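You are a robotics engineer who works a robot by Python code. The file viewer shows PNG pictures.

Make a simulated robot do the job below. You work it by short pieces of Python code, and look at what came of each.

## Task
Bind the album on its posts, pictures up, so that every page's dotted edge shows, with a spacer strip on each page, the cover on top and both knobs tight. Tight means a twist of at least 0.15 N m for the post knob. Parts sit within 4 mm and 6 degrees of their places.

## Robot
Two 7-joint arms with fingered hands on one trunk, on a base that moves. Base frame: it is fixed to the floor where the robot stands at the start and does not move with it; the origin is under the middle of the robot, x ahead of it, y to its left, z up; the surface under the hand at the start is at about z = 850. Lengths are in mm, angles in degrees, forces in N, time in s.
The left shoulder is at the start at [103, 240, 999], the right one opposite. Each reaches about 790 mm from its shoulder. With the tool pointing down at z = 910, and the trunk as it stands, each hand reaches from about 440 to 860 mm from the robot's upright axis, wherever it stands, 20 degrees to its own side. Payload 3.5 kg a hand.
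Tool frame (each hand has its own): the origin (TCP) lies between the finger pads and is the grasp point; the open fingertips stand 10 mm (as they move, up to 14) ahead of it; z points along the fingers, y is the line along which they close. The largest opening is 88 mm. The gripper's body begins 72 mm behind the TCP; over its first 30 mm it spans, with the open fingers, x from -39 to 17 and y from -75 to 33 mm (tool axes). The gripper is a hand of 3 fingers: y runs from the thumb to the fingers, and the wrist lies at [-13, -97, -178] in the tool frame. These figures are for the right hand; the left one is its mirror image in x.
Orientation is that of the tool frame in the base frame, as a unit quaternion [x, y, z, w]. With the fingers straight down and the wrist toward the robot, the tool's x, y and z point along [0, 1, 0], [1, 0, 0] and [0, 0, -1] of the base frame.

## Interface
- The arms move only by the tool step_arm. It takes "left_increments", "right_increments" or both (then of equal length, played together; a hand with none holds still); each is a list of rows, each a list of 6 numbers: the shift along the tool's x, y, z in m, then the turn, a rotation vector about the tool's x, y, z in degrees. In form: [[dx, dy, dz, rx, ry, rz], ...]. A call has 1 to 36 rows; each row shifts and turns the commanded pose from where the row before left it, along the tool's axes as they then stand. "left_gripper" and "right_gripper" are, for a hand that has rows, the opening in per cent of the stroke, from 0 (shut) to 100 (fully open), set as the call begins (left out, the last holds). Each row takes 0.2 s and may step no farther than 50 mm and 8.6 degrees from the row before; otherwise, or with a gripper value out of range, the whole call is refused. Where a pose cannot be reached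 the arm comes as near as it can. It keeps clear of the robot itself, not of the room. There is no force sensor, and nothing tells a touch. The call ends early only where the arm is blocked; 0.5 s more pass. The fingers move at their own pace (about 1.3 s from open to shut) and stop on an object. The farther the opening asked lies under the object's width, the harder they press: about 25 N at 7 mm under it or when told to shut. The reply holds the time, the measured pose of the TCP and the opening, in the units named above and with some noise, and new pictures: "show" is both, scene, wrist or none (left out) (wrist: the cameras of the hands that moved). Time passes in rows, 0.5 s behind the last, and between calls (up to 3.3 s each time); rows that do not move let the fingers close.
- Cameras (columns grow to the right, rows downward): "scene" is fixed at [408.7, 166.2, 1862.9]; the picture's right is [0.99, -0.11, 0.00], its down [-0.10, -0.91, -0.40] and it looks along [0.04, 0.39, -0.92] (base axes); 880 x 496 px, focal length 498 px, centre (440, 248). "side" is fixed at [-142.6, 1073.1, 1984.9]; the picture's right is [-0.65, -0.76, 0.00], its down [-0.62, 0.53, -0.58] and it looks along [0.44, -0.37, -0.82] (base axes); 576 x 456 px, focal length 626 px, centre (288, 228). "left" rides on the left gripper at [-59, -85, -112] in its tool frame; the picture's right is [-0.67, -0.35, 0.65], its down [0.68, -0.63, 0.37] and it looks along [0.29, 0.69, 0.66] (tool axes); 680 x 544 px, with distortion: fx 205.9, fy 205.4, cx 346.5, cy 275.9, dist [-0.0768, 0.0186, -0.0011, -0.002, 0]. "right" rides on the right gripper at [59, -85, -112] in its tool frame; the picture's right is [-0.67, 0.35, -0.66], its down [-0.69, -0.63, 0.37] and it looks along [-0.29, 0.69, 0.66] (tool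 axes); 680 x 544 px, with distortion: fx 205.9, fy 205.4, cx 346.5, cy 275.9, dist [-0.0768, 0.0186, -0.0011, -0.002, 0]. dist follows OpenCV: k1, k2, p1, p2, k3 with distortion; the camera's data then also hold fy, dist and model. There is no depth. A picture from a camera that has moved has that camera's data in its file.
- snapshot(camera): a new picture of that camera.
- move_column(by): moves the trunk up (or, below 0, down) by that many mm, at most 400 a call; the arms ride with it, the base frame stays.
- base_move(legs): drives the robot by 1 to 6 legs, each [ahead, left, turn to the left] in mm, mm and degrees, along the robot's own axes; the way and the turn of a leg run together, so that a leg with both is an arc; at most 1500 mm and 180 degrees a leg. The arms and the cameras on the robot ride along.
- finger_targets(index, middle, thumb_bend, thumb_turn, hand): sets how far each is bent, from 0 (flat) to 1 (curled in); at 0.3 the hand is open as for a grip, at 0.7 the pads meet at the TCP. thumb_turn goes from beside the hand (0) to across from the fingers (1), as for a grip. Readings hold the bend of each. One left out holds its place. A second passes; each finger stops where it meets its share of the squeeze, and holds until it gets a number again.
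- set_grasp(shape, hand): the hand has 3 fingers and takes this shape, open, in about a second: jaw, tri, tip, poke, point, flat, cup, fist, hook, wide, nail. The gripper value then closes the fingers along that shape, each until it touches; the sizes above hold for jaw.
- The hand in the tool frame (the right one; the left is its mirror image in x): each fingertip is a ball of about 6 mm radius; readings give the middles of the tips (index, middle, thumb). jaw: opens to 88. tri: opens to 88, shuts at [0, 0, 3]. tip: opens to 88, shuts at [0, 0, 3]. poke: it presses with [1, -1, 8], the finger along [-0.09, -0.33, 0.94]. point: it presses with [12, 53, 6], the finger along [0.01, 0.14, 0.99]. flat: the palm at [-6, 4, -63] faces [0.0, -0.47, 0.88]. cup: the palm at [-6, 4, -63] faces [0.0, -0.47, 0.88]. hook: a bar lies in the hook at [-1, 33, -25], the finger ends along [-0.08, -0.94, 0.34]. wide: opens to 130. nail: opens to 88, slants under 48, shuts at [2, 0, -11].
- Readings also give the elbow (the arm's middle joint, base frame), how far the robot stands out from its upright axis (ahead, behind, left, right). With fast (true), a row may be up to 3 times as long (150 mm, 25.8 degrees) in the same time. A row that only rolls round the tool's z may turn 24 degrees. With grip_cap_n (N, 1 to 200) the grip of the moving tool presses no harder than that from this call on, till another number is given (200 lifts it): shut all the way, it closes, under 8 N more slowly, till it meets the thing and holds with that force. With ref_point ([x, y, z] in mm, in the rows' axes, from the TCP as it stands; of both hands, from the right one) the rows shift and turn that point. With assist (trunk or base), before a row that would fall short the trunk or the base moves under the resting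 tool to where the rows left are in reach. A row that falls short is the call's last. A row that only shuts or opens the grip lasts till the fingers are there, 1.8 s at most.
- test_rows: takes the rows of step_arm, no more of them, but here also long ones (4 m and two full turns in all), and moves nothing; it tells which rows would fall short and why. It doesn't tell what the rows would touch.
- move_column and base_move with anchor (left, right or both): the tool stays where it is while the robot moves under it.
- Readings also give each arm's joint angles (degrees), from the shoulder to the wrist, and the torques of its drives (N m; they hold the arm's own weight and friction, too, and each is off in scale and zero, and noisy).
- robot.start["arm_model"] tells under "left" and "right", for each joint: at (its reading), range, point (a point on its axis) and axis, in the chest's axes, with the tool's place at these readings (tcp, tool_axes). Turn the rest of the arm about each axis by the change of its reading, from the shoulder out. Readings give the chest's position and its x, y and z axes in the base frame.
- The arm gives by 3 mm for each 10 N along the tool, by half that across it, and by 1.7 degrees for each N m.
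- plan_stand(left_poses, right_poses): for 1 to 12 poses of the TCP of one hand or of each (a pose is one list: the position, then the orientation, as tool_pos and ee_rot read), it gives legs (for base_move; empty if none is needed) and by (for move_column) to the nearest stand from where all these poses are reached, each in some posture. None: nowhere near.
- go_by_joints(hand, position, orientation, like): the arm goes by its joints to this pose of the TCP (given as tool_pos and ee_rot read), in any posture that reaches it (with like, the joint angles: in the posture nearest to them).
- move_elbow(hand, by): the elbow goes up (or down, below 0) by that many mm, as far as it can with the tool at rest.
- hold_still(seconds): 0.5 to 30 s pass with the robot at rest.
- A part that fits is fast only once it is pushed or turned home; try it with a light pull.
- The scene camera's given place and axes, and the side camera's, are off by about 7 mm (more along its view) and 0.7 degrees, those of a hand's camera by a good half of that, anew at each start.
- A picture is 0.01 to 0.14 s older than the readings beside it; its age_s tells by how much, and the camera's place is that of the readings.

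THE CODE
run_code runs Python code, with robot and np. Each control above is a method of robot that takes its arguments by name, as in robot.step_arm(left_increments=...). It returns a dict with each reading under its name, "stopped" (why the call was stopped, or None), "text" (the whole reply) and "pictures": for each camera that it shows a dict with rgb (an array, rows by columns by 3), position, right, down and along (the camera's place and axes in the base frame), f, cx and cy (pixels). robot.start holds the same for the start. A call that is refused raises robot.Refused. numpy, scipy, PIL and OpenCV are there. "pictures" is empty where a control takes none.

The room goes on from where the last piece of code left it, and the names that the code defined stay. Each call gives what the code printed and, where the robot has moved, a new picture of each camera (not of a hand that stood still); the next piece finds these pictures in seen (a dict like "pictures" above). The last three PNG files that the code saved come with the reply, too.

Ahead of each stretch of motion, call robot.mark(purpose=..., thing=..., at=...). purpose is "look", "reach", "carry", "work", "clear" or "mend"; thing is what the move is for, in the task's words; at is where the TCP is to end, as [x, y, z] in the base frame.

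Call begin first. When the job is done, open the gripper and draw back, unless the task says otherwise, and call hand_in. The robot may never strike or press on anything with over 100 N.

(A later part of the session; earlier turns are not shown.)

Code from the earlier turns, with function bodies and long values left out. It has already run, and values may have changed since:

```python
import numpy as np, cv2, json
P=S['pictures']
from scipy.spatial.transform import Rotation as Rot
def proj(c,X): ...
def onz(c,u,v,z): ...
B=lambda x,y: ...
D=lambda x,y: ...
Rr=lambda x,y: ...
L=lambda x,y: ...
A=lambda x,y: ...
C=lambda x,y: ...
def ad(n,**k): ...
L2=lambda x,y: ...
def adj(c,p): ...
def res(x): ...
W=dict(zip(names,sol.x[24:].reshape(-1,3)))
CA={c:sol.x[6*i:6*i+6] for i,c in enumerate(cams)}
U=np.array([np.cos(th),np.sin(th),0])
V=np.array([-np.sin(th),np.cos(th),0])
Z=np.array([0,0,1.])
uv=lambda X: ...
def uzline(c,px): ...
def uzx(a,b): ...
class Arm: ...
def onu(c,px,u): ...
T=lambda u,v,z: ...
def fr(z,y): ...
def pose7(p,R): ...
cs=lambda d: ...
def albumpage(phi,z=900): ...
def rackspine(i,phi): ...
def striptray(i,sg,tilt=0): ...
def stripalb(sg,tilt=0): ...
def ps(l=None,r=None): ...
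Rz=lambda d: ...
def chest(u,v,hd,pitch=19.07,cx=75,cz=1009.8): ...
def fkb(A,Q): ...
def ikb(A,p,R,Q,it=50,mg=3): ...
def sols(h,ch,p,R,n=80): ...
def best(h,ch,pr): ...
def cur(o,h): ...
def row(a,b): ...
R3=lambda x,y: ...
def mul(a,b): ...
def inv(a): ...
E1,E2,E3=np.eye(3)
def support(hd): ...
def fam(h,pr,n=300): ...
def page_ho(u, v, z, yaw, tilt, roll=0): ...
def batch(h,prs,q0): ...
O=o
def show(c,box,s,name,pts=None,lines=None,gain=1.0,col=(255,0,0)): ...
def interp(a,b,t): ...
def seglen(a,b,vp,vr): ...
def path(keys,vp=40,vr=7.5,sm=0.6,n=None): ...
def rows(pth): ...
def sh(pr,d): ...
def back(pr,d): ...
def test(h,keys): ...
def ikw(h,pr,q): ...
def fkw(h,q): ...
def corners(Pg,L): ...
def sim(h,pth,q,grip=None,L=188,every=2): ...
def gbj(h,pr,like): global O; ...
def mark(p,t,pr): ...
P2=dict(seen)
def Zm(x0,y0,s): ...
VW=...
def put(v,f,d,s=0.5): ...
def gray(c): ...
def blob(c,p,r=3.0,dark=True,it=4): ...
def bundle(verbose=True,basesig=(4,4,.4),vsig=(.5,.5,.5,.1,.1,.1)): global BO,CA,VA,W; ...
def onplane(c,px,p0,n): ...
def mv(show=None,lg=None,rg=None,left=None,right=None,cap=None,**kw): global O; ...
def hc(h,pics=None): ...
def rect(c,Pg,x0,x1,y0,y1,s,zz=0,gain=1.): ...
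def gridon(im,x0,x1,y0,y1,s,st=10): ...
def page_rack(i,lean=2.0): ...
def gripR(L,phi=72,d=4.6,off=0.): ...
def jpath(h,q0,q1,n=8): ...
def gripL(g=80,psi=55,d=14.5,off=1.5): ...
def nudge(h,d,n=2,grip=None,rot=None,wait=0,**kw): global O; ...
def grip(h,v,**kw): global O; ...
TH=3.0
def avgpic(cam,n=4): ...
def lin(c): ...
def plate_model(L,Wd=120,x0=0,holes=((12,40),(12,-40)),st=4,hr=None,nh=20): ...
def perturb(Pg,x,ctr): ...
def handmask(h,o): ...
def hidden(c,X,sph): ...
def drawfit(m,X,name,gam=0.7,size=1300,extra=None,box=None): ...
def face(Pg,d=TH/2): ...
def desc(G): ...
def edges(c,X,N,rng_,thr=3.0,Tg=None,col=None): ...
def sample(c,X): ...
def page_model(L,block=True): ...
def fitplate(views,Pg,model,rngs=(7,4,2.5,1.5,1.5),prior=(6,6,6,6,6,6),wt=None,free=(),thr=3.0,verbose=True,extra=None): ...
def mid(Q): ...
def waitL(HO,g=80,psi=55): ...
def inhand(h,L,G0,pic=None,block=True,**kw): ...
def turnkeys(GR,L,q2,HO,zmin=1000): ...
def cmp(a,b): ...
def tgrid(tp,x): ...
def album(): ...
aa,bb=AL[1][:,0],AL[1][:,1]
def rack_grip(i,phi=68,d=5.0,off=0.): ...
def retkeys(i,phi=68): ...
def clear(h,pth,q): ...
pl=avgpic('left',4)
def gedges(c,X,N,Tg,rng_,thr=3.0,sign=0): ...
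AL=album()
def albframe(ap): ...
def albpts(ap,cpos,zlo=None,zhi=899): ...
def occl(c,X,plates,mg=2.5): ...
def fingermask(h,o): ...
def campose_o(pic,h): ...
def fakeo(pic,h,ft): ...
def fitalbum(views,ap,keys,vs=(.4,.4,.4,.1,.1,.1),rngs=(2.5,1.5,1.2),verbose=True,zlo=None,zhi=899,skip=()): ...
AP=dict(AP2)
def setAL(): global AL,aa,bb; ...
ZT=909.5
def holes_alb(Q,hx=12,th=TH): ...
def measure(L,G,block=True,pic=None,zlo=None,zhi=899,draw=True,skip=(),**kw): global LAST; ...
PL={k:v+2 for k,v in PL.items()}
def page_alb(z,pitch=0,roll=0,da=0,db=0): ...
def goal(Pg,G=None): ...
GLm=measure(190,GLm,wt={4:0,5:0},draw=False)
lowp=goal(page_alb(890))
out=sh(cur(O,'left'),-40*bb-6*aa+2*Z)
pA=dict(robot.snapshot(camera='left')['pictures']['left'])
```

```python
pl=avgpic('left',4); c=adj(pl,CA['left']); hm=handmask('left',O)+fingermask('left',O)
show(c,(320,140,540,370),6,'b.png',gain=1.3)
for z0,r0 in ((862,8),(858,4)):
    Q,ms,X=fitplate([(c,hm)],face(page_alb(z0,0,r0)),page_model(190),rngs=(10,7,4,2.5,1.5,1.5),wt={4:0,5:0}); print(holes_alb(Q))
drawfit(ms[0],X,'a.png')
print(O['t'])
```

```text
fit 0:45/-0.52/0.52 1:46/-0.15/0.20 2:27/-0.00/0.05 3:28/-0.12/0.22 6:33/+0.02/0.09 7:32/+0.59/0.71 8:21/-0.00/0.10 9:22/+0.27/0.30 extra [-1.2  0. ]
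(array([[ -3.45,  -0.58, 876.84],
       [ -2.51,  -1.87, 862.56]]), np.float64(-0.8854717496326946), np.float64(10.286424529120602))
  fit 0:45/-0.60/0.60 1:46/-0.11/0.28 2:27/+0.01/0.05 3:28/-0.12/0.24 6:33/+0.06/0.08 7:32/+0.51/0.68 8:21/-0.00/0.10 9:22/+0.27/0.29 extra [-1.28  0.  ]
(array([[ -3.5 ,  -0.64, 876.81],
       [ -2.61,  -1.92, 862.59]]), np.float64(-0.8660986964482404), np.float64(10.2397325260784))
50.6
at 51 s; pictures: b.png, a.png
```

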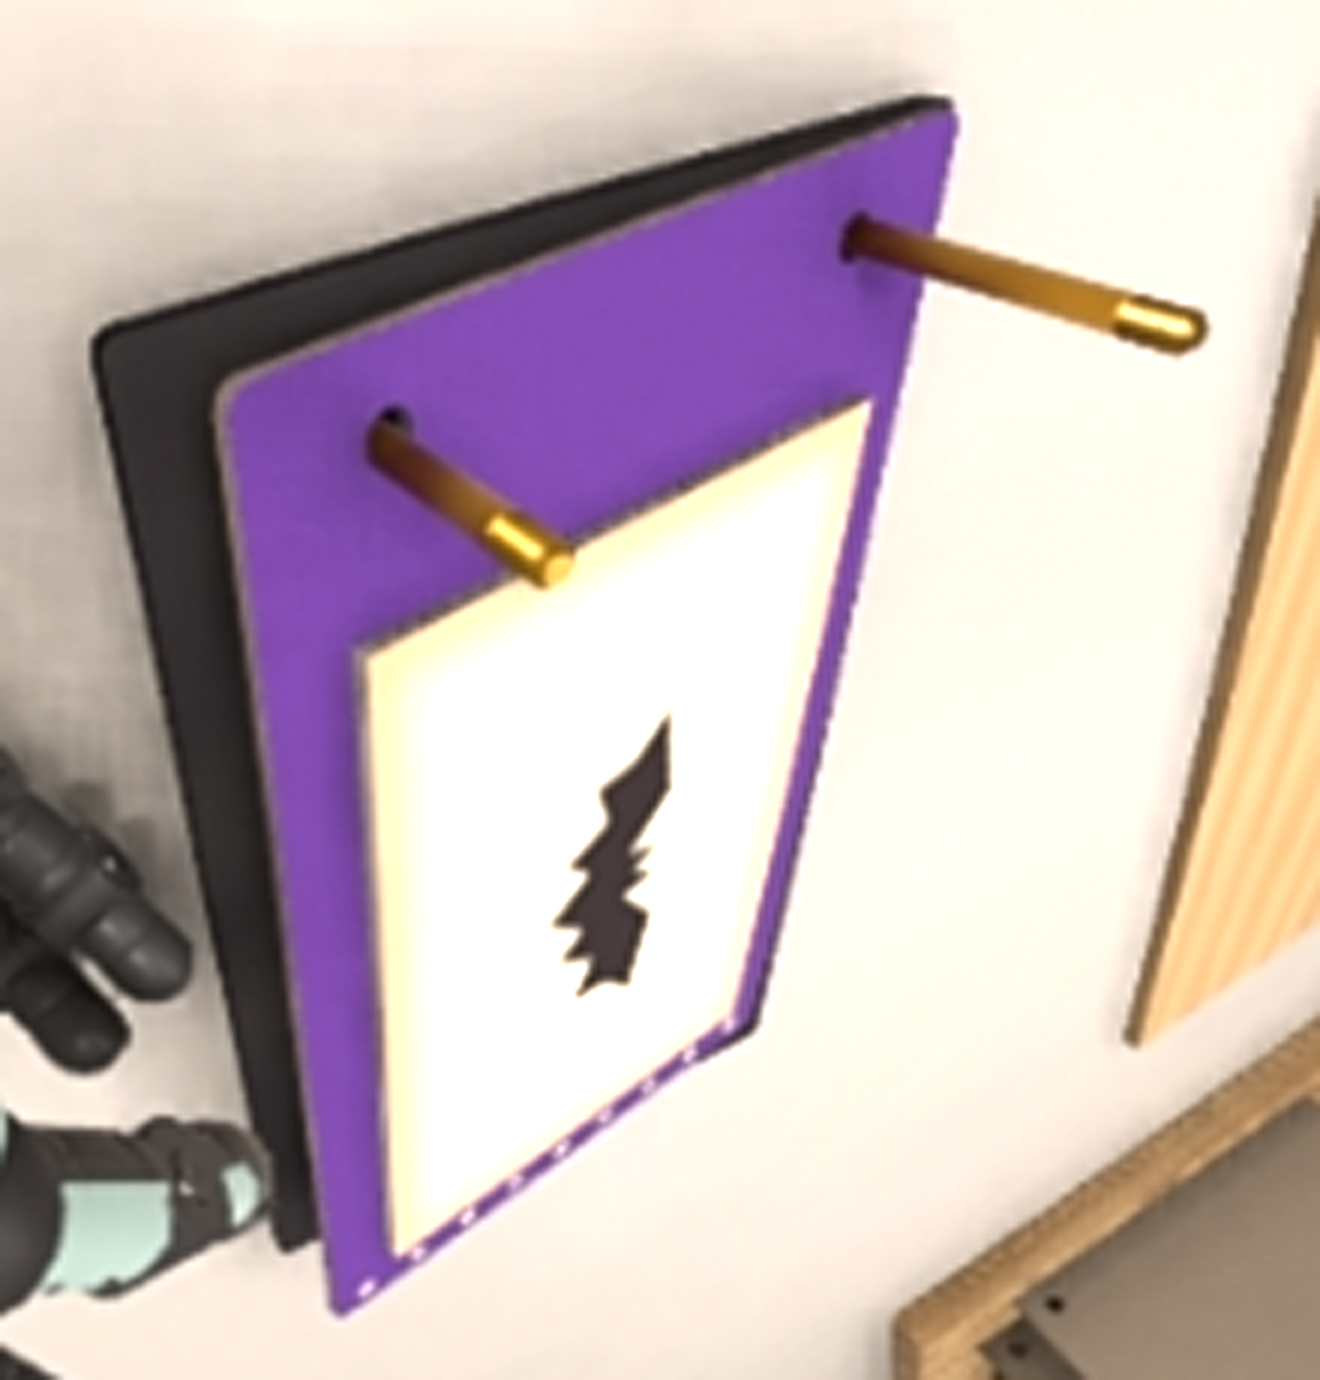

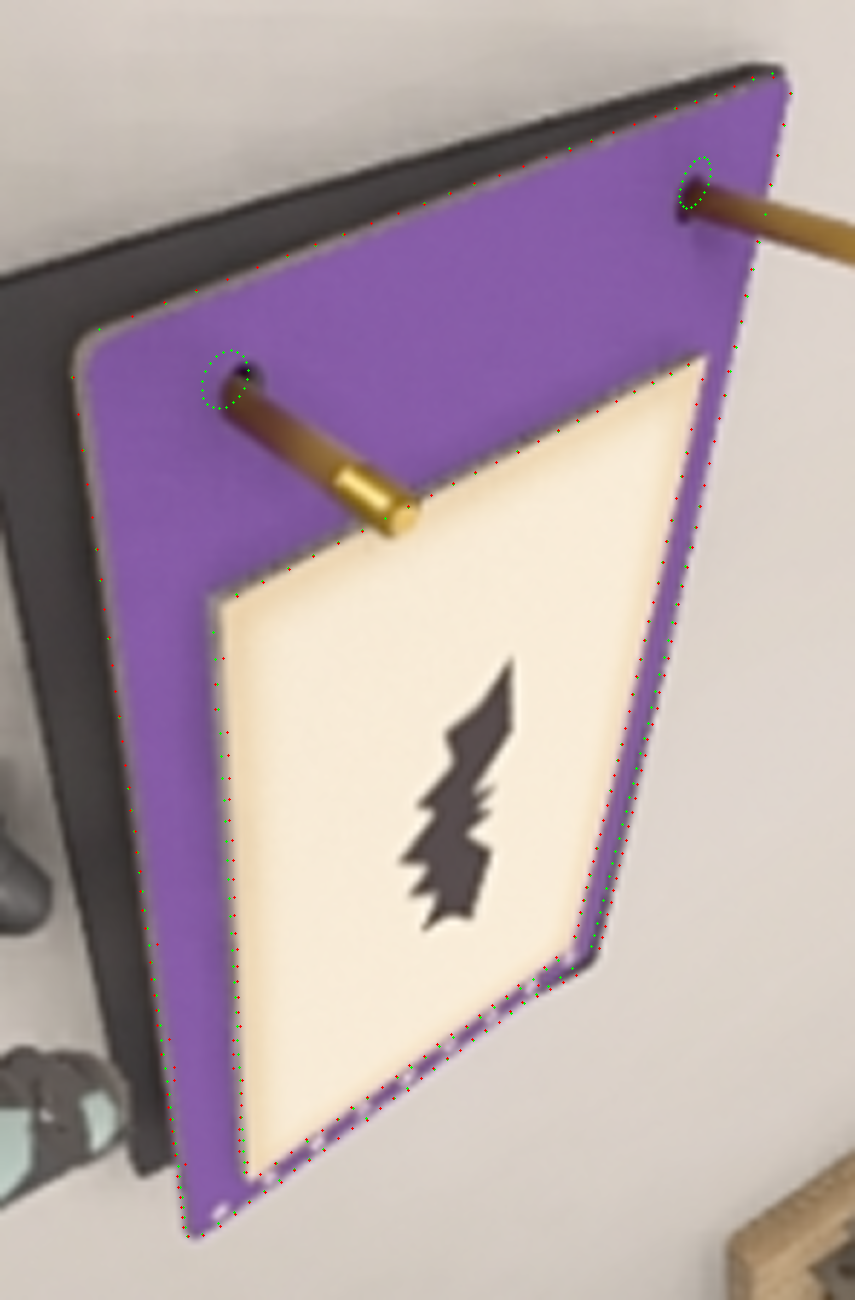

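```python
robot.mark(purpose='mend',thing='longest page',at=[round(float(x),1) for x in AL[0]+60*aa-38*bb+875*Z])
O=robot.finger_targets(index=0.53,middle=0.53,thumb_bend=0.9,hand='left')
print(O['t'],O['left_fingertips'],O['left_bend'],O['left_opening'],O['left_shape'])
c=adj(avgpic('left',2),CA['left']); tp=cur(O,'left')
show(c,(220,220,380,370),8,'a.png',tp[0]+np.array(O['left_fingertips'])@tp[1].T,lines=tgrid(tp,0),gain=1.6)
```

```text
51.9 [[-4.7, 25.2, 3.1], [11.3, 19.0, 4.5], [-6.7, 20.5, -14.5]] [0.53, 0.57, 0.96, 0.83] 3.4 fingers
at 52 s; pictures: scene, left, side, a.png
```

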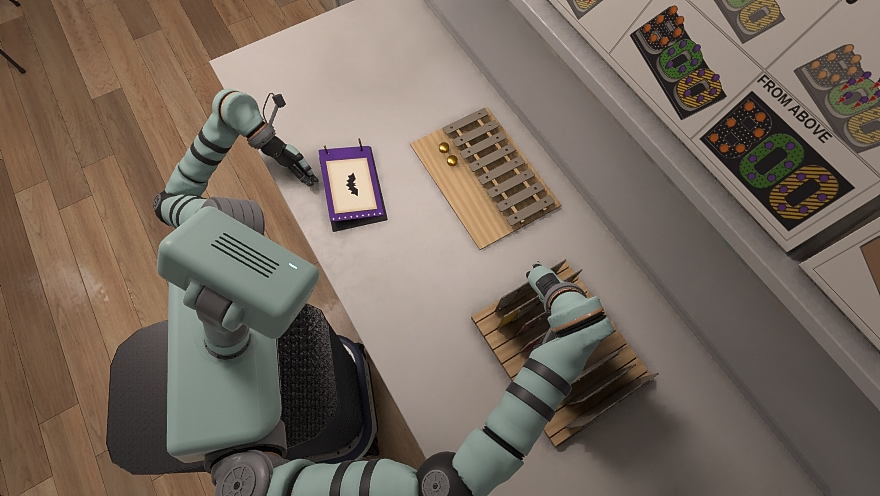

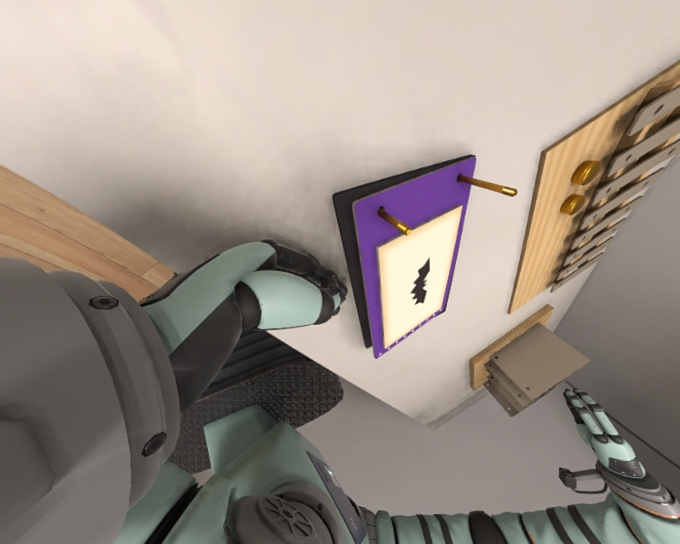

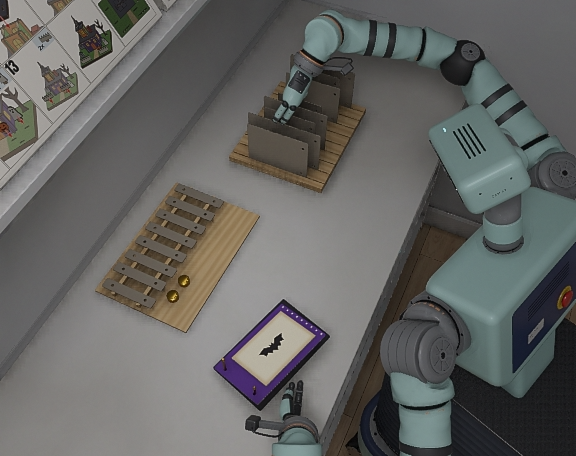

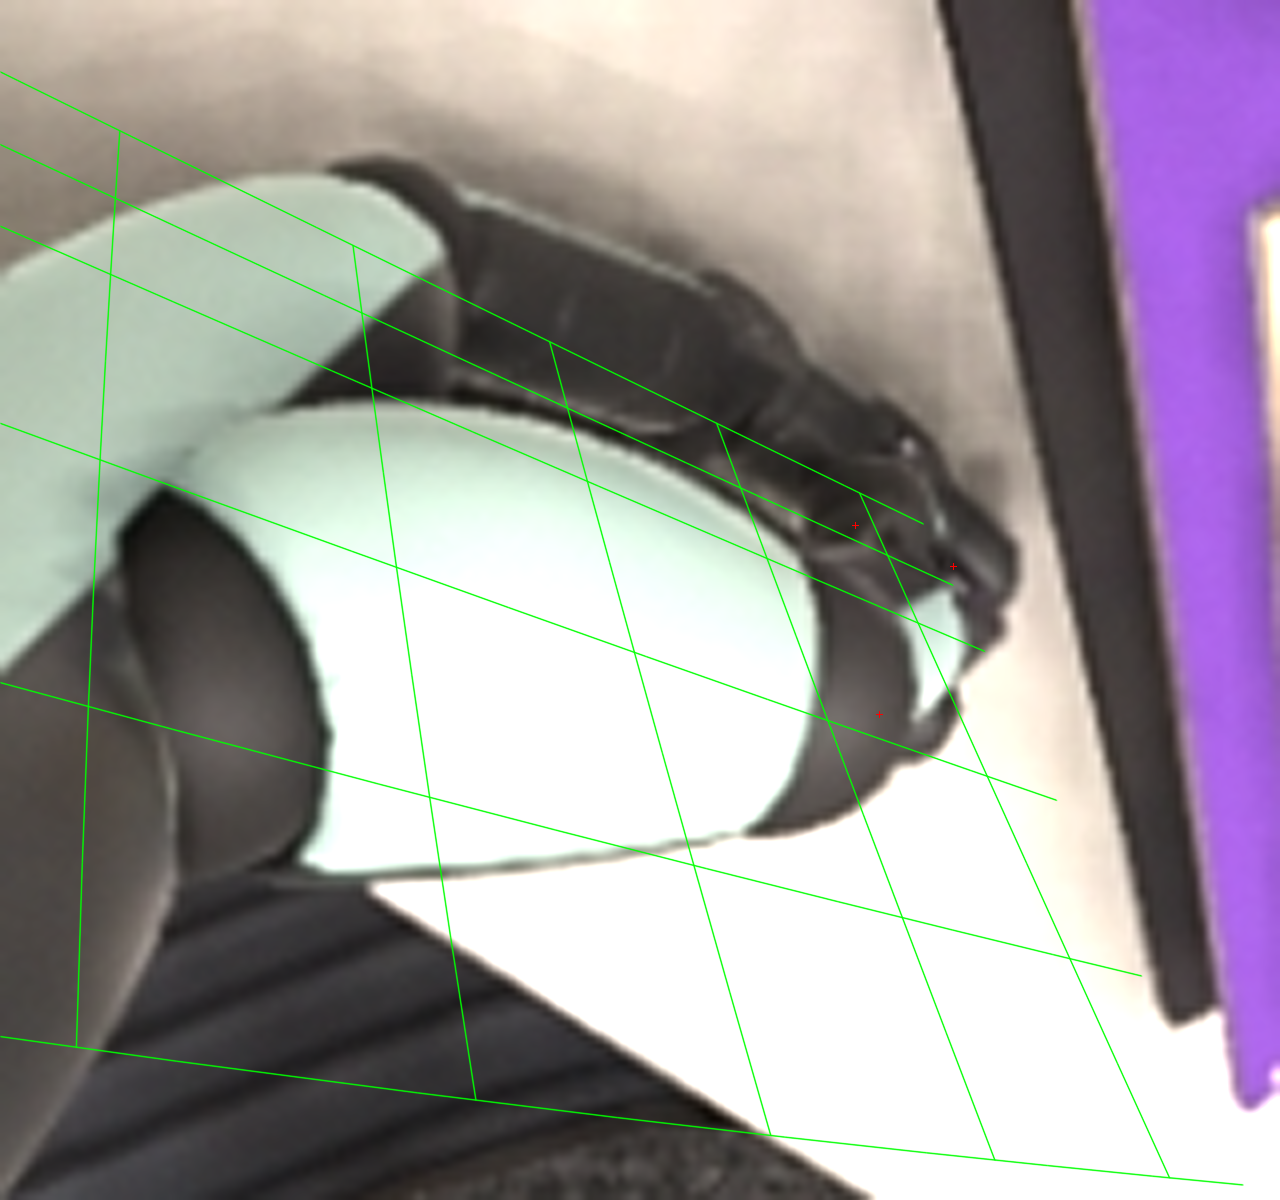

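```python
print(uv(cur(O,'left')[0]))
def presspose(e1,t,z,tip,psi=55,pitch=45):
    c_,s_=cs(psi); hdg=s_*aa+c_*bb; cp,sp=cs(pitch); R=fr(cp*hdg-sp*Z,-Z)
    return AL[0]+(e1-12)*aa+t*bb+(z+6)*Z-R@np.array(tip),R
tip=O['left_fingertips'][0]
a0=cur(O,'left'); pp=presspose(68,-40,858.5,tip); k0=interp(sh(a0,38*Z),sh(pp,36*Z),0.35)
test('left',[sh(a0,25*Z),k0,sh(pp,32*Z),pp]); print(clear('left',path([a0,sh(a0,25*Z),k0,sh(pp,32*Z),pp]),O['left_joint angles']))
```

```text
[494.07 629.36 894.8 ]
every row is in reach
(144, array([ -63.,   73.,   87.,  141., -101.,  100.,  -60.]), array([ 283.,  832., 1071.]))
at 52 s; pictures: scene, side
```

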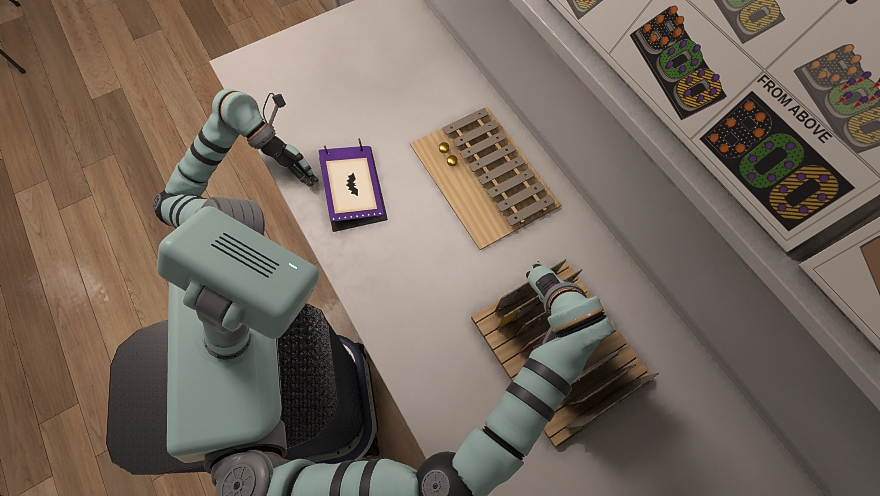

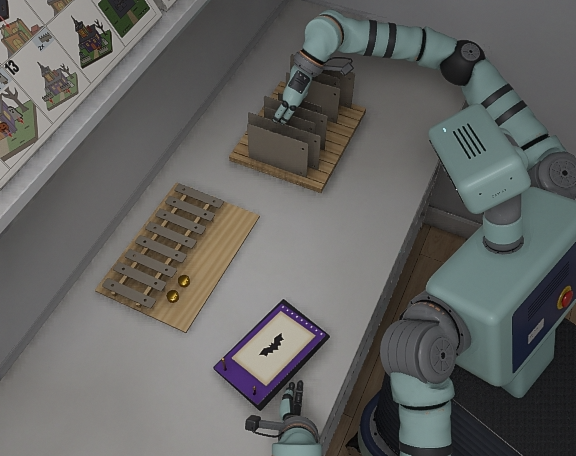

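```python
pp=presspose(85,-41,866,tip,psi=66,pitch=38); k0=interp(sh(a0,36*Z),sh(pp,26*Z),0.3)
ks=[sh(a0,22*Z),k0,sh(pp,22*Z),(pp,4,3)]
print(clear('left',path([a0]+ks),O['left_joint angles']))
mark('mend','longest page',pp)
mv(left=ks,vp=18,vr=7)
pl=avgpic('left',3); c=adj(pl,CA['left']); print(O['left_fingertips'])
show(c,(200,90,540,400),4,'a.png',gain=1.2)
```

```text
(140, array([ -30.,   66.,   72.,  141., -115.,  128.,  -80.]), array([304., 834., 955.]))
t=55.0 left rows 14 err [-1.8   0.93 -2.57] [ 0.71 -0.05 -0.23] open 2.9 q [-30.4, 64.5, 74.3, 141.7, -113.8, 128.4, -80.3]
[[-4.7, 25.2, 3.1], [9.7, 24.6, 3.4], [-3.7, 19.5, -13.8]]
at 55 s; pictures: scene, left, side, a.png
```

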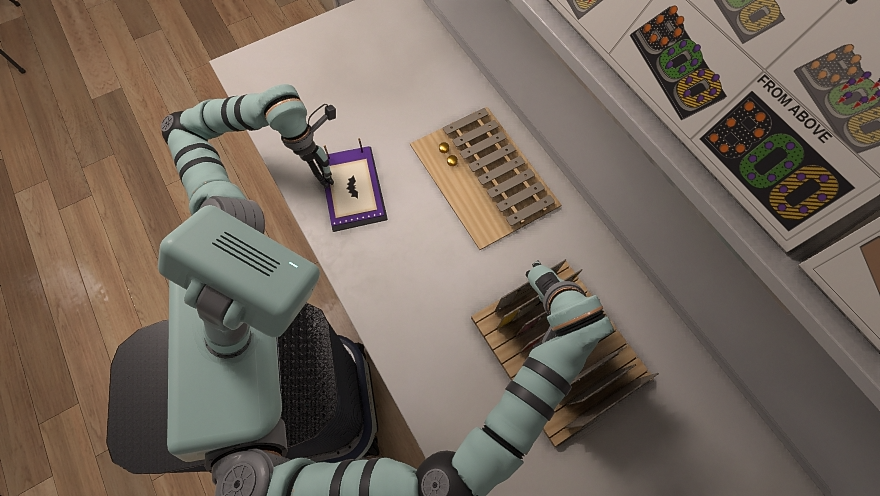

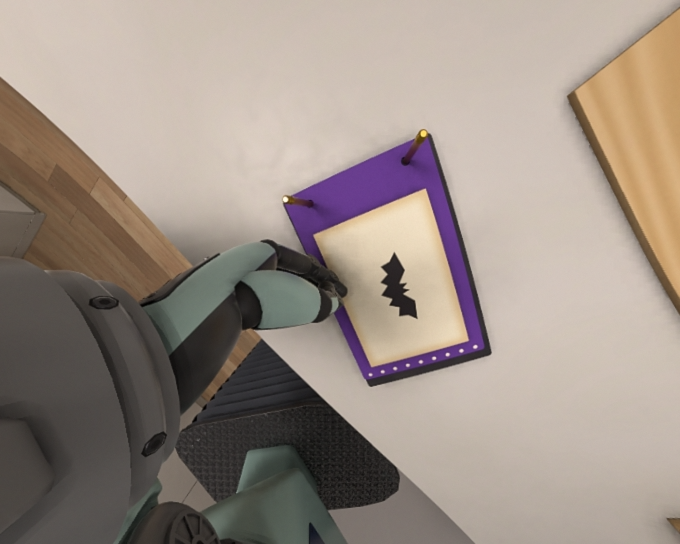

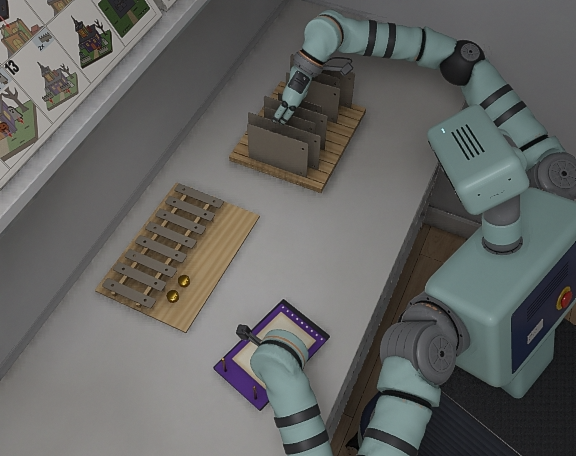

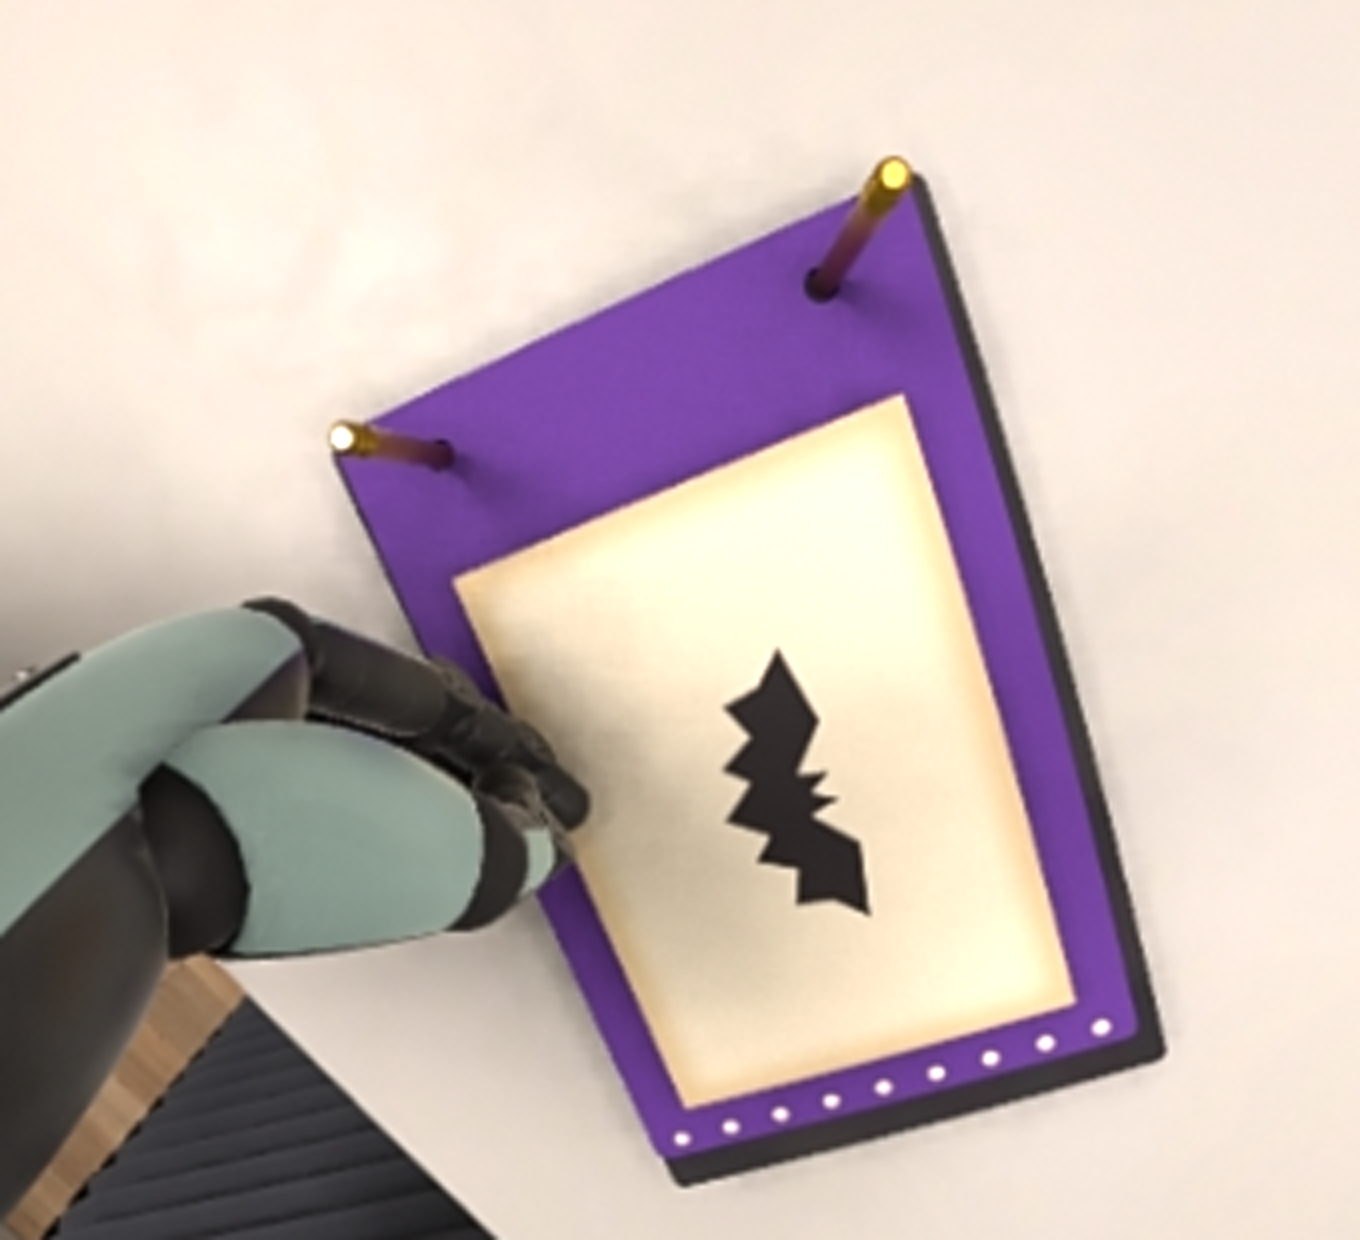

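```python
hm=handmask('left',O)+fingermask('left',O)
Q,ms,X=fitplate([(c,hm)],face(page_alb(854)),page_model(190),rngs=(4,2.5,1.5,1.5),wt={4:0,5:0,1:0,2:0}); print('page 1',holes_alb(Q))
for b,px in ((-40,(342,437)),(40,(894,174))):
    Xp=onz(c,*Zm(200,90,4)(*px),ZT); print('tip',(Xp-AL[0])@AL[1])
VW['left5']=('left',pl,1)
put('left5',Zm(200,90,4),{'post1 top':(342,437),'post2 top':(894,174)},0.3)
SW=24
def strip_model(w=None):
    w=w or SW; M,Nn,tag=plate_model(w,120,12-w/2,st=3)
    return M,Nn,tag,np.zeros(len(M),int),[np.array([[x,y,0.] for x in (7,12,17) for y in (-52,-30,-20,-10,0,10,20,30,52)])]
def strip_tray(i):
    n_,f_=W[f's{i}n'],W[f's{i}f']; t=f_-n_;t[2]=0;t/=np.linalg.norm(t); e=np.cross(t,Z)
    return (n_+f_)/2-12*e,np.stack([e,t,Z],1)
STR={}
for i in range(1,9):
    Q,ms,X=fitplate([(VA['left2'],[]),(VA['left1'],[])],strip_tray(i),strip_model(),rngs=(2.5,1.5,1.5),prior=(2,2,.3,.1,.1,2),free=([0,1],[2,3]),verbose=i in(1,4))
    STR[i]=Q; print(i,uv(Q[0]+12*Q[1][:,0]),np.degrees(np.arctan2(Q[1][:,1]@V,Q[1][:,1]@U)).round(2))
    if i==2: drawfit(ms[0],X,'a.png')
```

```text
fit 0:46/-0.06/0.06 3:28/-0.14/0.14 6:33/+0.07/0.07 7:22/-0.08/0.09 8:22/+0.05/0.06 9:22/+0.54/0.54 extra [-0.49  0.  ]
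page 1 (array([[ -0.9 ,   0.33, 853.19],
       [  0.61,   0.31, 853.74]]), np.float64(-0.11694358394505494), np.float64(-0.39375631698318014))
tip [  0.98 -38.08 909.5 ]
tip [  1.56  40.57 909.5 ]
  fit 0:4/+0.94/0.94 1:5/-0.21/0.21 2:37/-0.11/0.19 3:37/+0.03/0.10 4:20/+0.04/0.09 5:20/+0.04/0.11 extra [-0.01  0.26 -0.27 -1.16]
  fit 0:5/-0.19/0.19 1:5/+0.23/0.23 2:36/+0.16/0.18 3:37/-0.11/0.14 4:20/-0.04/0.11 5:20/-0.10/0.10 extra [-0.01  0.26 -0.27 -1.16]
1 [883.66 589.3  871.52] -1.07
2 [885.25 546.76 871.6 ] -1.2
3 [882.   509.45 871.51] -1.2
  fit 0:3/+1.32/1.32 1:5/+0.02/0.05 2:37/-0.00/0.15 3:37/+0.02/0.10 4:20/+0.04/0.09 5:20/-0.08/0.08 extra [-0.01  0.2  -0.2  -1.23]
  fit 0:5/-0.07/0.07 1:5/-0.03/0.13 2:37/-0.05/0.16 3:36/-0.08/0.22 4:20/+0.05/0.08 5:20/-0.00/0.05 extra [-0.01  0.2  -0.2  -1.23]
4 [881.14 469.54 871.52] -1.18
5 [880.49 429.54 871.37] -1.37
6 [879.47 389.73 871.56] -1.36
7 [878.84 349.79 871.4 ] -1.32
8 [878.01 309.52 871.31] -1.52
at 55 s; pictures: a.png
```

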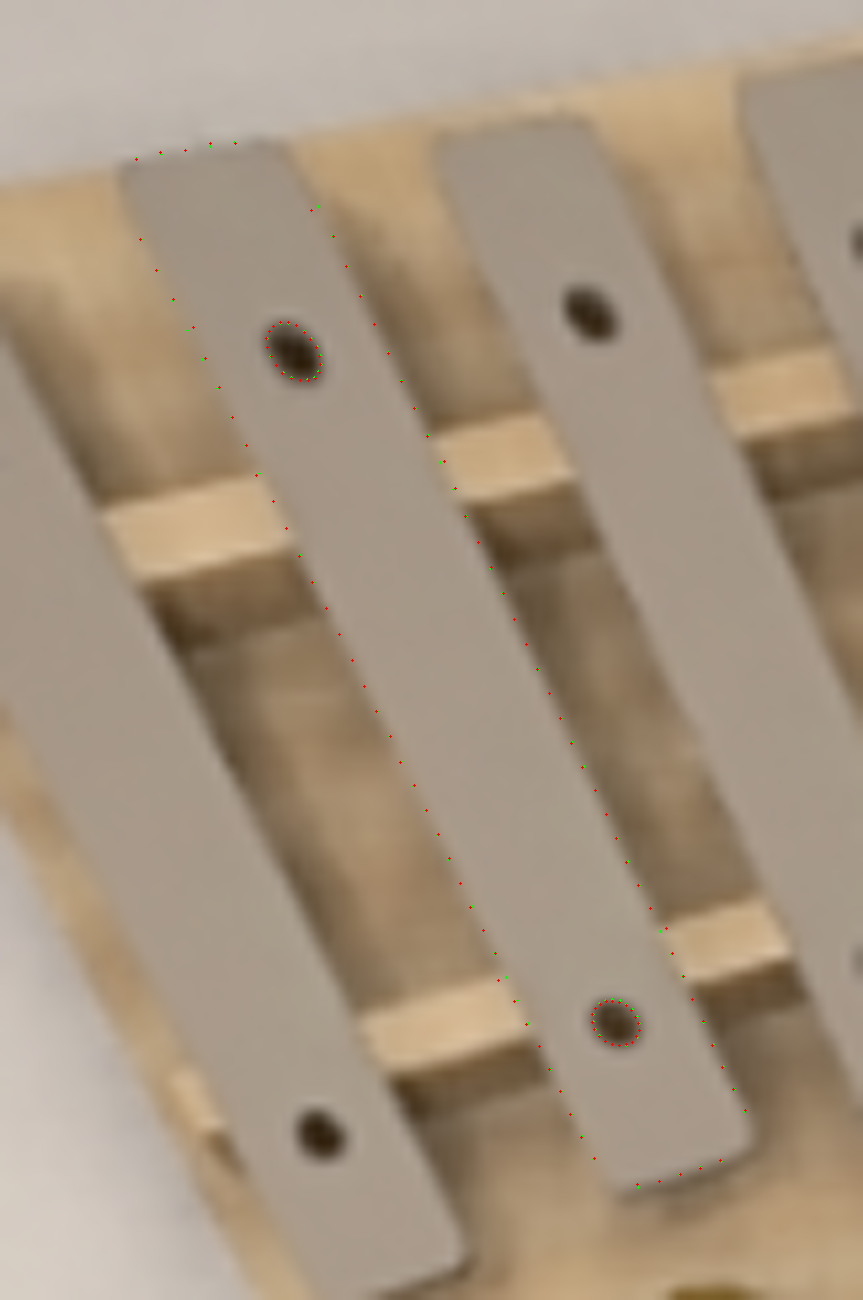

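```python
SW=22
def shift_between(cam,ref,now,X,N,Tg,sph):
    c0=adj(ref,CA[cam]);c1=adj(now,CA[cam])
    e0,n,ok0=gedges(c0,X,N,Tg,2,3,1);e1,_,ok1=gedges(c1,X,N,Tg,2,3,1); ok=ok0&ok1
    sc_=((proj(c0,X+N)-proj(c0,X))*n).sum(1); return ((e1-e0)*n).sum(1)/sc_,ok
def albmoved():
    for cam in('scene','side'):
        now=avgpic(cam,3); X,N,Tg,tag=albpts(AP,np.array(P[cam]['position']))
        ref=P[cam] if cam=='side' else P2['scene']
        d,ok=shift_between(cam,ref,now,X,N,Tg,[])
        print(cam,[(t,np.round([np.median(x) for x in np.array_split(d[ok&(tag==t)],3)],2)) for t in range(4) if (ok&(tag==t)).sum()>6])
albmoved()
a_,cs_,outs=fitalbum([(c,hm,[])],AP,[],skip=(0,1,4,5,6,7))
c=cs_[0]
for z in (909.5,908,907):
    print(z,[((onz(c,*Zm(200,90,4)(*px),z)-AL[0])@AL[1])[:2] for px in((342,437),(894,174))])
```

```text
scene [(0, array([2.91, 2.83, 1.92])), (1, array([ 0.24, -0.81, -0.59])), (2, array([1.86, 1.68, 1.  ])), (3, array([-0.52, -0.4 , -0.33]))]
side [(0, array([1.02, 0.79, 0.62])), (1, array([-1.72, -0.73, -0.85])), (2, array([1.84, 1.46, 1.14])), (3, array([-0.85, -0.43, -0.41]))]
  alb 2:64/+0.01 3:20/+0.00 cam [-0.09  0.16  0.01 -0.21  0.02 -0.35]
909.5 [array([  1.56, -38.71]), array([ 1.69, 39.94])]
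908 [array([  1.22, -39.23]), array([ 1.34, 40.43])]
907 [array([  0.98, -39.58]), array([ 1.11, 40.76])]
at 55 s; pictures: none, as the robot has not moved
```

```python
ZT=907.8
c=adj(pl,CA['left'])
tp_=[onz(c,*Zm(200,90,4)(*px),ZT) for px in((342,437),(894,174))]; m=(tp_[0]+tp_[1])/2; d=tp_[1]-tp_[0]
print((m-AL[0])@AL[1],np.linalg.norm(d),np.degrees(np.arctan2(d[1],d[0]))-90-AP['yaw'])
a_,cs_,outs=fitalbum([(c,hm,[])],AP,['x','y','yaw'],skip=(0,1,4,5,6,7),vs=(.1,.1,.1,.03,.03,.03)); print((np.array([a_['x'],a_['y'],0])-AL[0])@AL[1],a_['yaw']-AP['yaw'])
AP['x'],AP['y']=(np.array([a_['x'],a_['y']])+m[:2])/2; AP['yaw']=a_['yaw']; setAL()
def gripS(tilt=10,dz=0.,dt=0.):
    """tool in the strip's face frame: fingers on the +e1 side; ball centres level with the strip's middle"""
    c_,s_=cs(tilt); R=fr(-c_*E3+s_*E2,E1); return np.array([12,dt,-1.5+dz])-R@np.array([2.,0,3.]),R
GS=gripS(10)
print(STR[1][1][:,0]@V)
sg=mul(STR[1],GS); pre=sh(sg,22*Z)
def strip_alb(z,da=0,db=0): return AL[0]+(da-12)*aa+db*bb+(z+3)*Z,AL[1]
sa_=mul(strip_alb(ZT+25),GS)
a0=cur(O,'left'); u0=sh(a0,70*Z)
qs,e=ikw('left',sh(sg,90*Z-30*U),[85,84,-60,52,-80,97,65]);print(qs,e)
q0,e=ikw('left',u0,O['left_joint angles']);print(q0,e)
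print('straight');sim('left',path([a0,u0,sh(sg,90*Z-30*U),sg]),O['left_joint angles'],every=3)
test('left',[u0,sh(sg,90*Z-30*U),sg,sh(sg,80*Z),sh(sa_,30*Z),mul(strip_alb(860),GS)])
```

```text
[  0.87   1.24 907.8 ] 79.80104621476764 -0.41864175356482747
  alb 2:64/-0.00 3:20/-0.01 cam [-0.  0. -0. -0. -0. -0.]
[-0.84  0.82  0.  ] -0.4196728869295754
-0.9998263904028003
[ 92.78  89.34 -60.1   57.55 -84.3  104.6   67.68] 0.03183926765441062
[ -30.9    72.88   85.96  135.11 -108.53  137.06  -81.51] 0.0021243436826741476
straight
0 [ -33.   65.   73.  141. -112.  124.  -79.] e=0.3 tcp[525. 592. 891.] elb[294. 835. 964.] wr[ 503.  673. 1076.]
3 [ -33.   74.   85.  134. -106.  134.  -76.] e=0.0 tcp[534. 592. 960.] elb[328. 838. 999.] wr[ 512.  672. 1145.]
6 [ -29.   81.   77.  125. -105.  132.  -54.] e=0.0 tcp[577. 592. 961.] elb[ 363.  833. 1011.] wr[ 559.  672. 1147.]
9 [ -23.   87.   68.  116. -101.  127.  -33.] e=0.0 tcp[620. 591. 962.] elb[ 394.  825. 1024.] wr[ 605.  674. 1147.]
12 [-19.  93.  59. 106. -94. 120. -12.] e=0.0 tcp[664. 591. 962.] elb[ 421.  813. 1042.] wr[ 652.  676. 1146.]
15 [-16. 101.  50.  96. -84. 111.   8.] e=0.0 tcp[707. 590. 962.] elb[ 445.  797. 1070.] wr[ 696.  679. 1144.]
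18 [-18. 112.  42.  83. -69. 100.  24.] e=0.0 tcp[750. 590. 962.] elb[ 468.  770. 1107.] wr[ 739.  682. 1143.]
21 [-27. 123.  38.  69. -53.  94.  36.] e=0.0 tcp[793. 590. 962.] elb[ 497.  730. 1136.] wr[ 781.  684. 1142.]
24 [-40. 135.  37.  50. -39.  95.  48.] e=0.1 tcp[837. 589. 962.] elb[ 534.  681. 1139.] wr[ 822.  686. 1140.]
27 [-63. 144.  46.  33. -30.  94.  46.] e=2.0 tcp[875. 589. 890.] elb[ 572.  646. 1086.] wr[ 856.  686. 1068.]
28 [-63. 144.  42.  36. -24.  89.  46.] e=7.2 tcp[881. 589. 873.] elb[ 572.  647. 1085.] wr[ 855.  685. 1051.]
every row is in reach
at 55 s; pictures: scene, side
```

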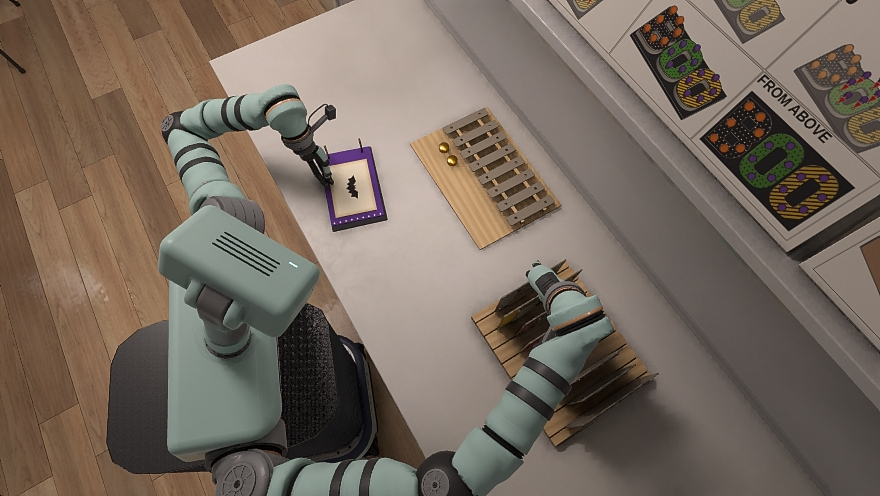

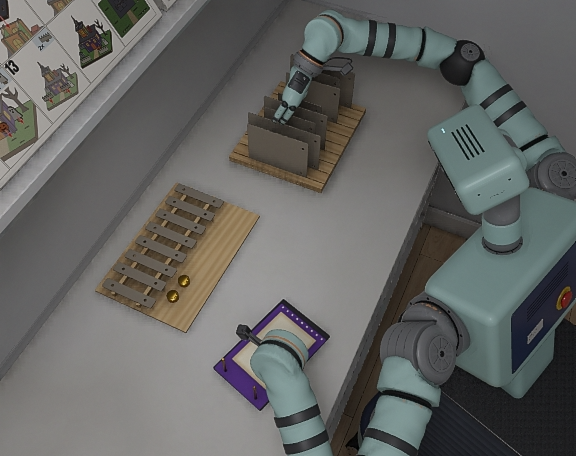

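```python
mark('reach','spacer strip 1',sg)
mv(left=[sh(a0,55*Z),sh(sg,70*Z-30*U),(sh(sg,22*Z),20,5)],lg=34,vp=38,vr=8)
print(O['left_shape'],O['left_fingertips'],uv(np.array(O['left_elbow'])))
pl=avgpic('left',3); c=adj(pl,CA['left']); hm=handmask('left',O)+fingermask('left',O)
Q,ms,X=fitplate([(c,hm)],STR[1],strip_model(),rngs=(4,2.5,1.5,1.5),prior=(2,2,.7,.2,.2,2)); print(cmp(STR[1],Q)); drawfit(ms[0],X,'a.png')
```

```text
t=60.9 left rows 27 err [ 3.03  0.22 -0.83] [-0.12  0.03  0.06] open 30.9 q [-65.4, 145.8, 50.9, 26.2, -34.9, 100.5, 44.7]
jaw [[-4.1, 21.4, 2.6], [9.1, 20.7, 3.2], [0.2, -20.5, 2.0]] [ 578.28  637.21 1073.6 ]
  fit 1:5/+0.50/0.50 2:11/-0.05/0.05 3:24/-0.02/0.05 5:20/-0.01/0.08 extra [0.03 0.01]
(array([ 0.84,  1.07, -0.72]), array([ 0.01, -0.11, -0.44]))
at 61 s; pictures: scene, left, side, a.png
```

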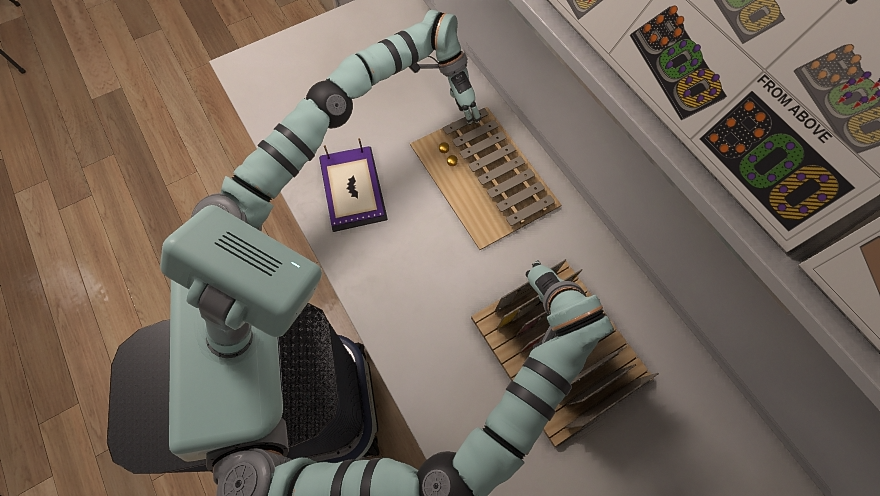

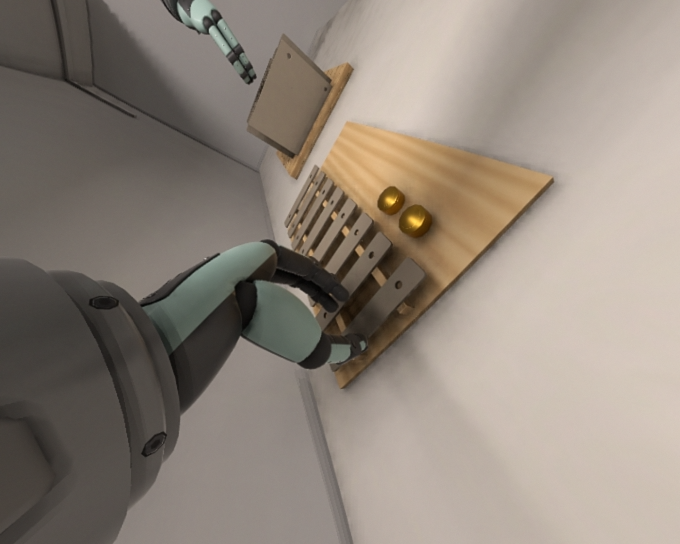

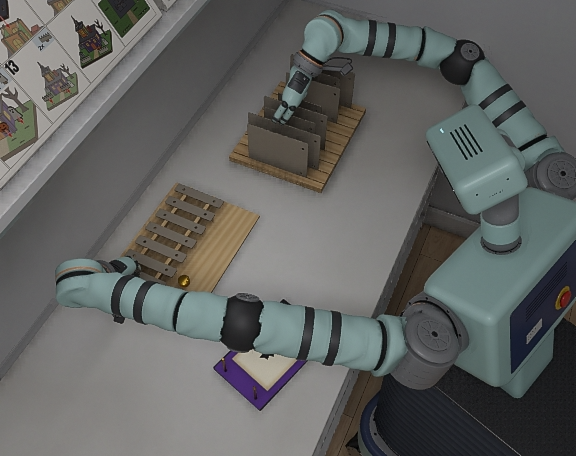

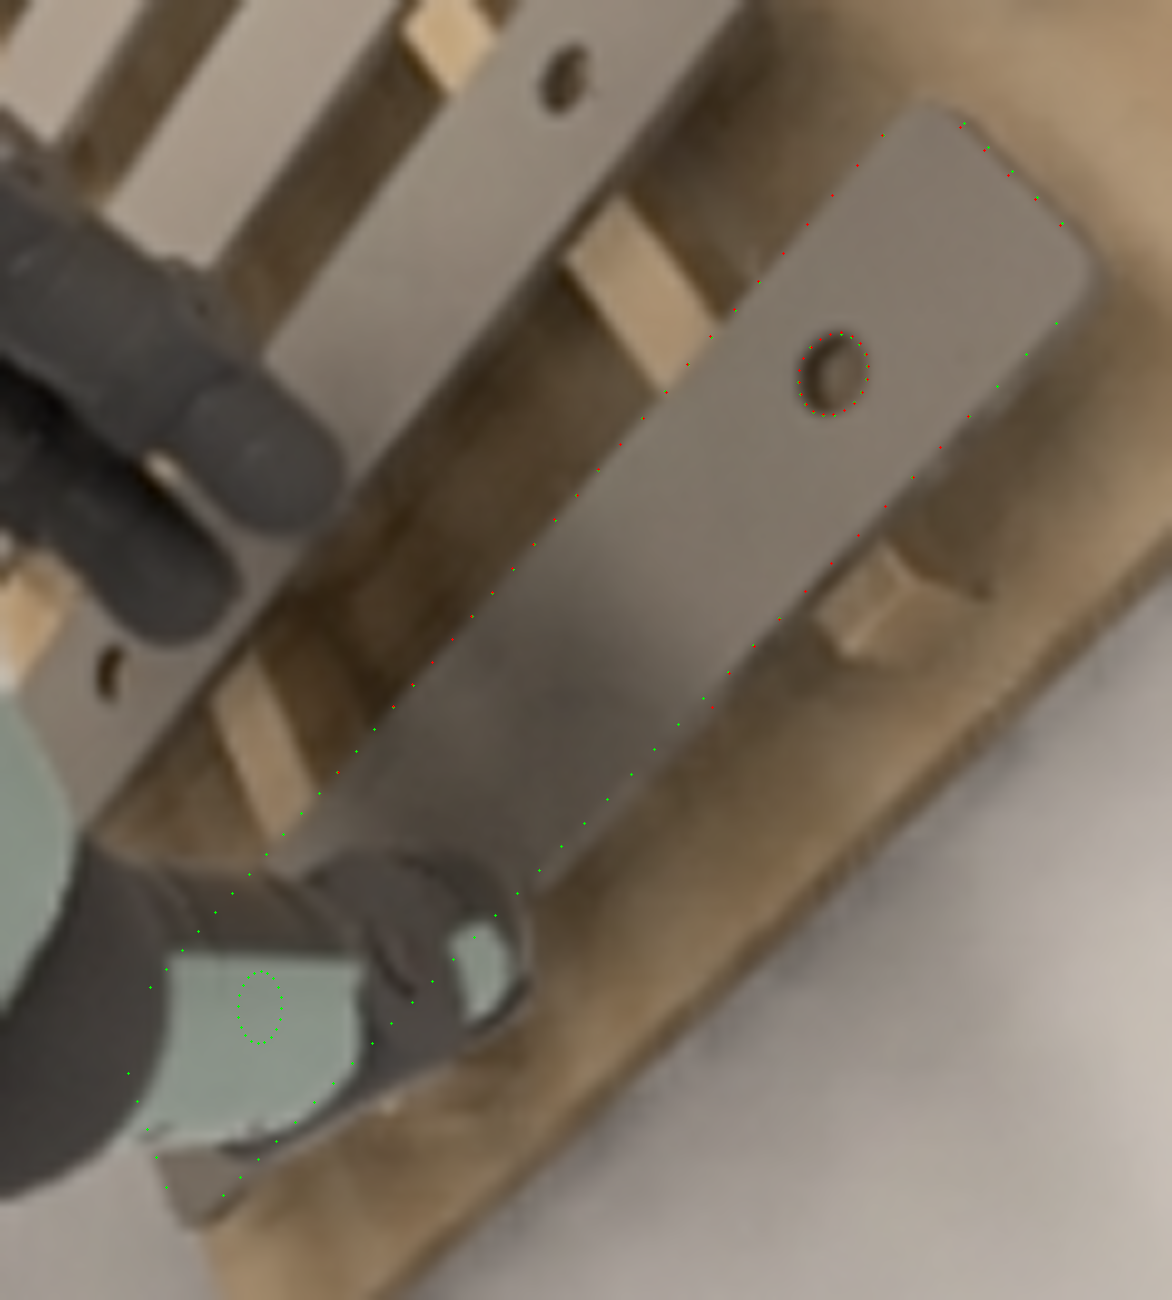

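```python
ch=(np.array(O['chest position']),np.array(O['chest axes']).T)
Qs=interp(STR[1],Q,0.6)
for tl in (10,14):
    sg=mul(Qs,gripS(tl)); test('left',[sh(sg,10*Z),sg,sh(sg,-2*Z)]); print(ikw('left',sg,O['left_joint angles']))
print(uv(sg[0]),uv(cur(O,'left')[0]))
```

```text
every row is in reach
(array([-63.  , 144.  ,  42.92,  35.03, -25.31,  90.99,  45.56]), np.float64(4.370937186914537))
every row is in reach
(array([-63.  , 140.43,  49.32,  40.23, -29.09,  84.89,  47.5 ]), np.float64(0.12569626867658962))
[881.57 588.85 872.03] [884.2  589.56 893.8 ]
at 61 s; pictures: scene, side
```

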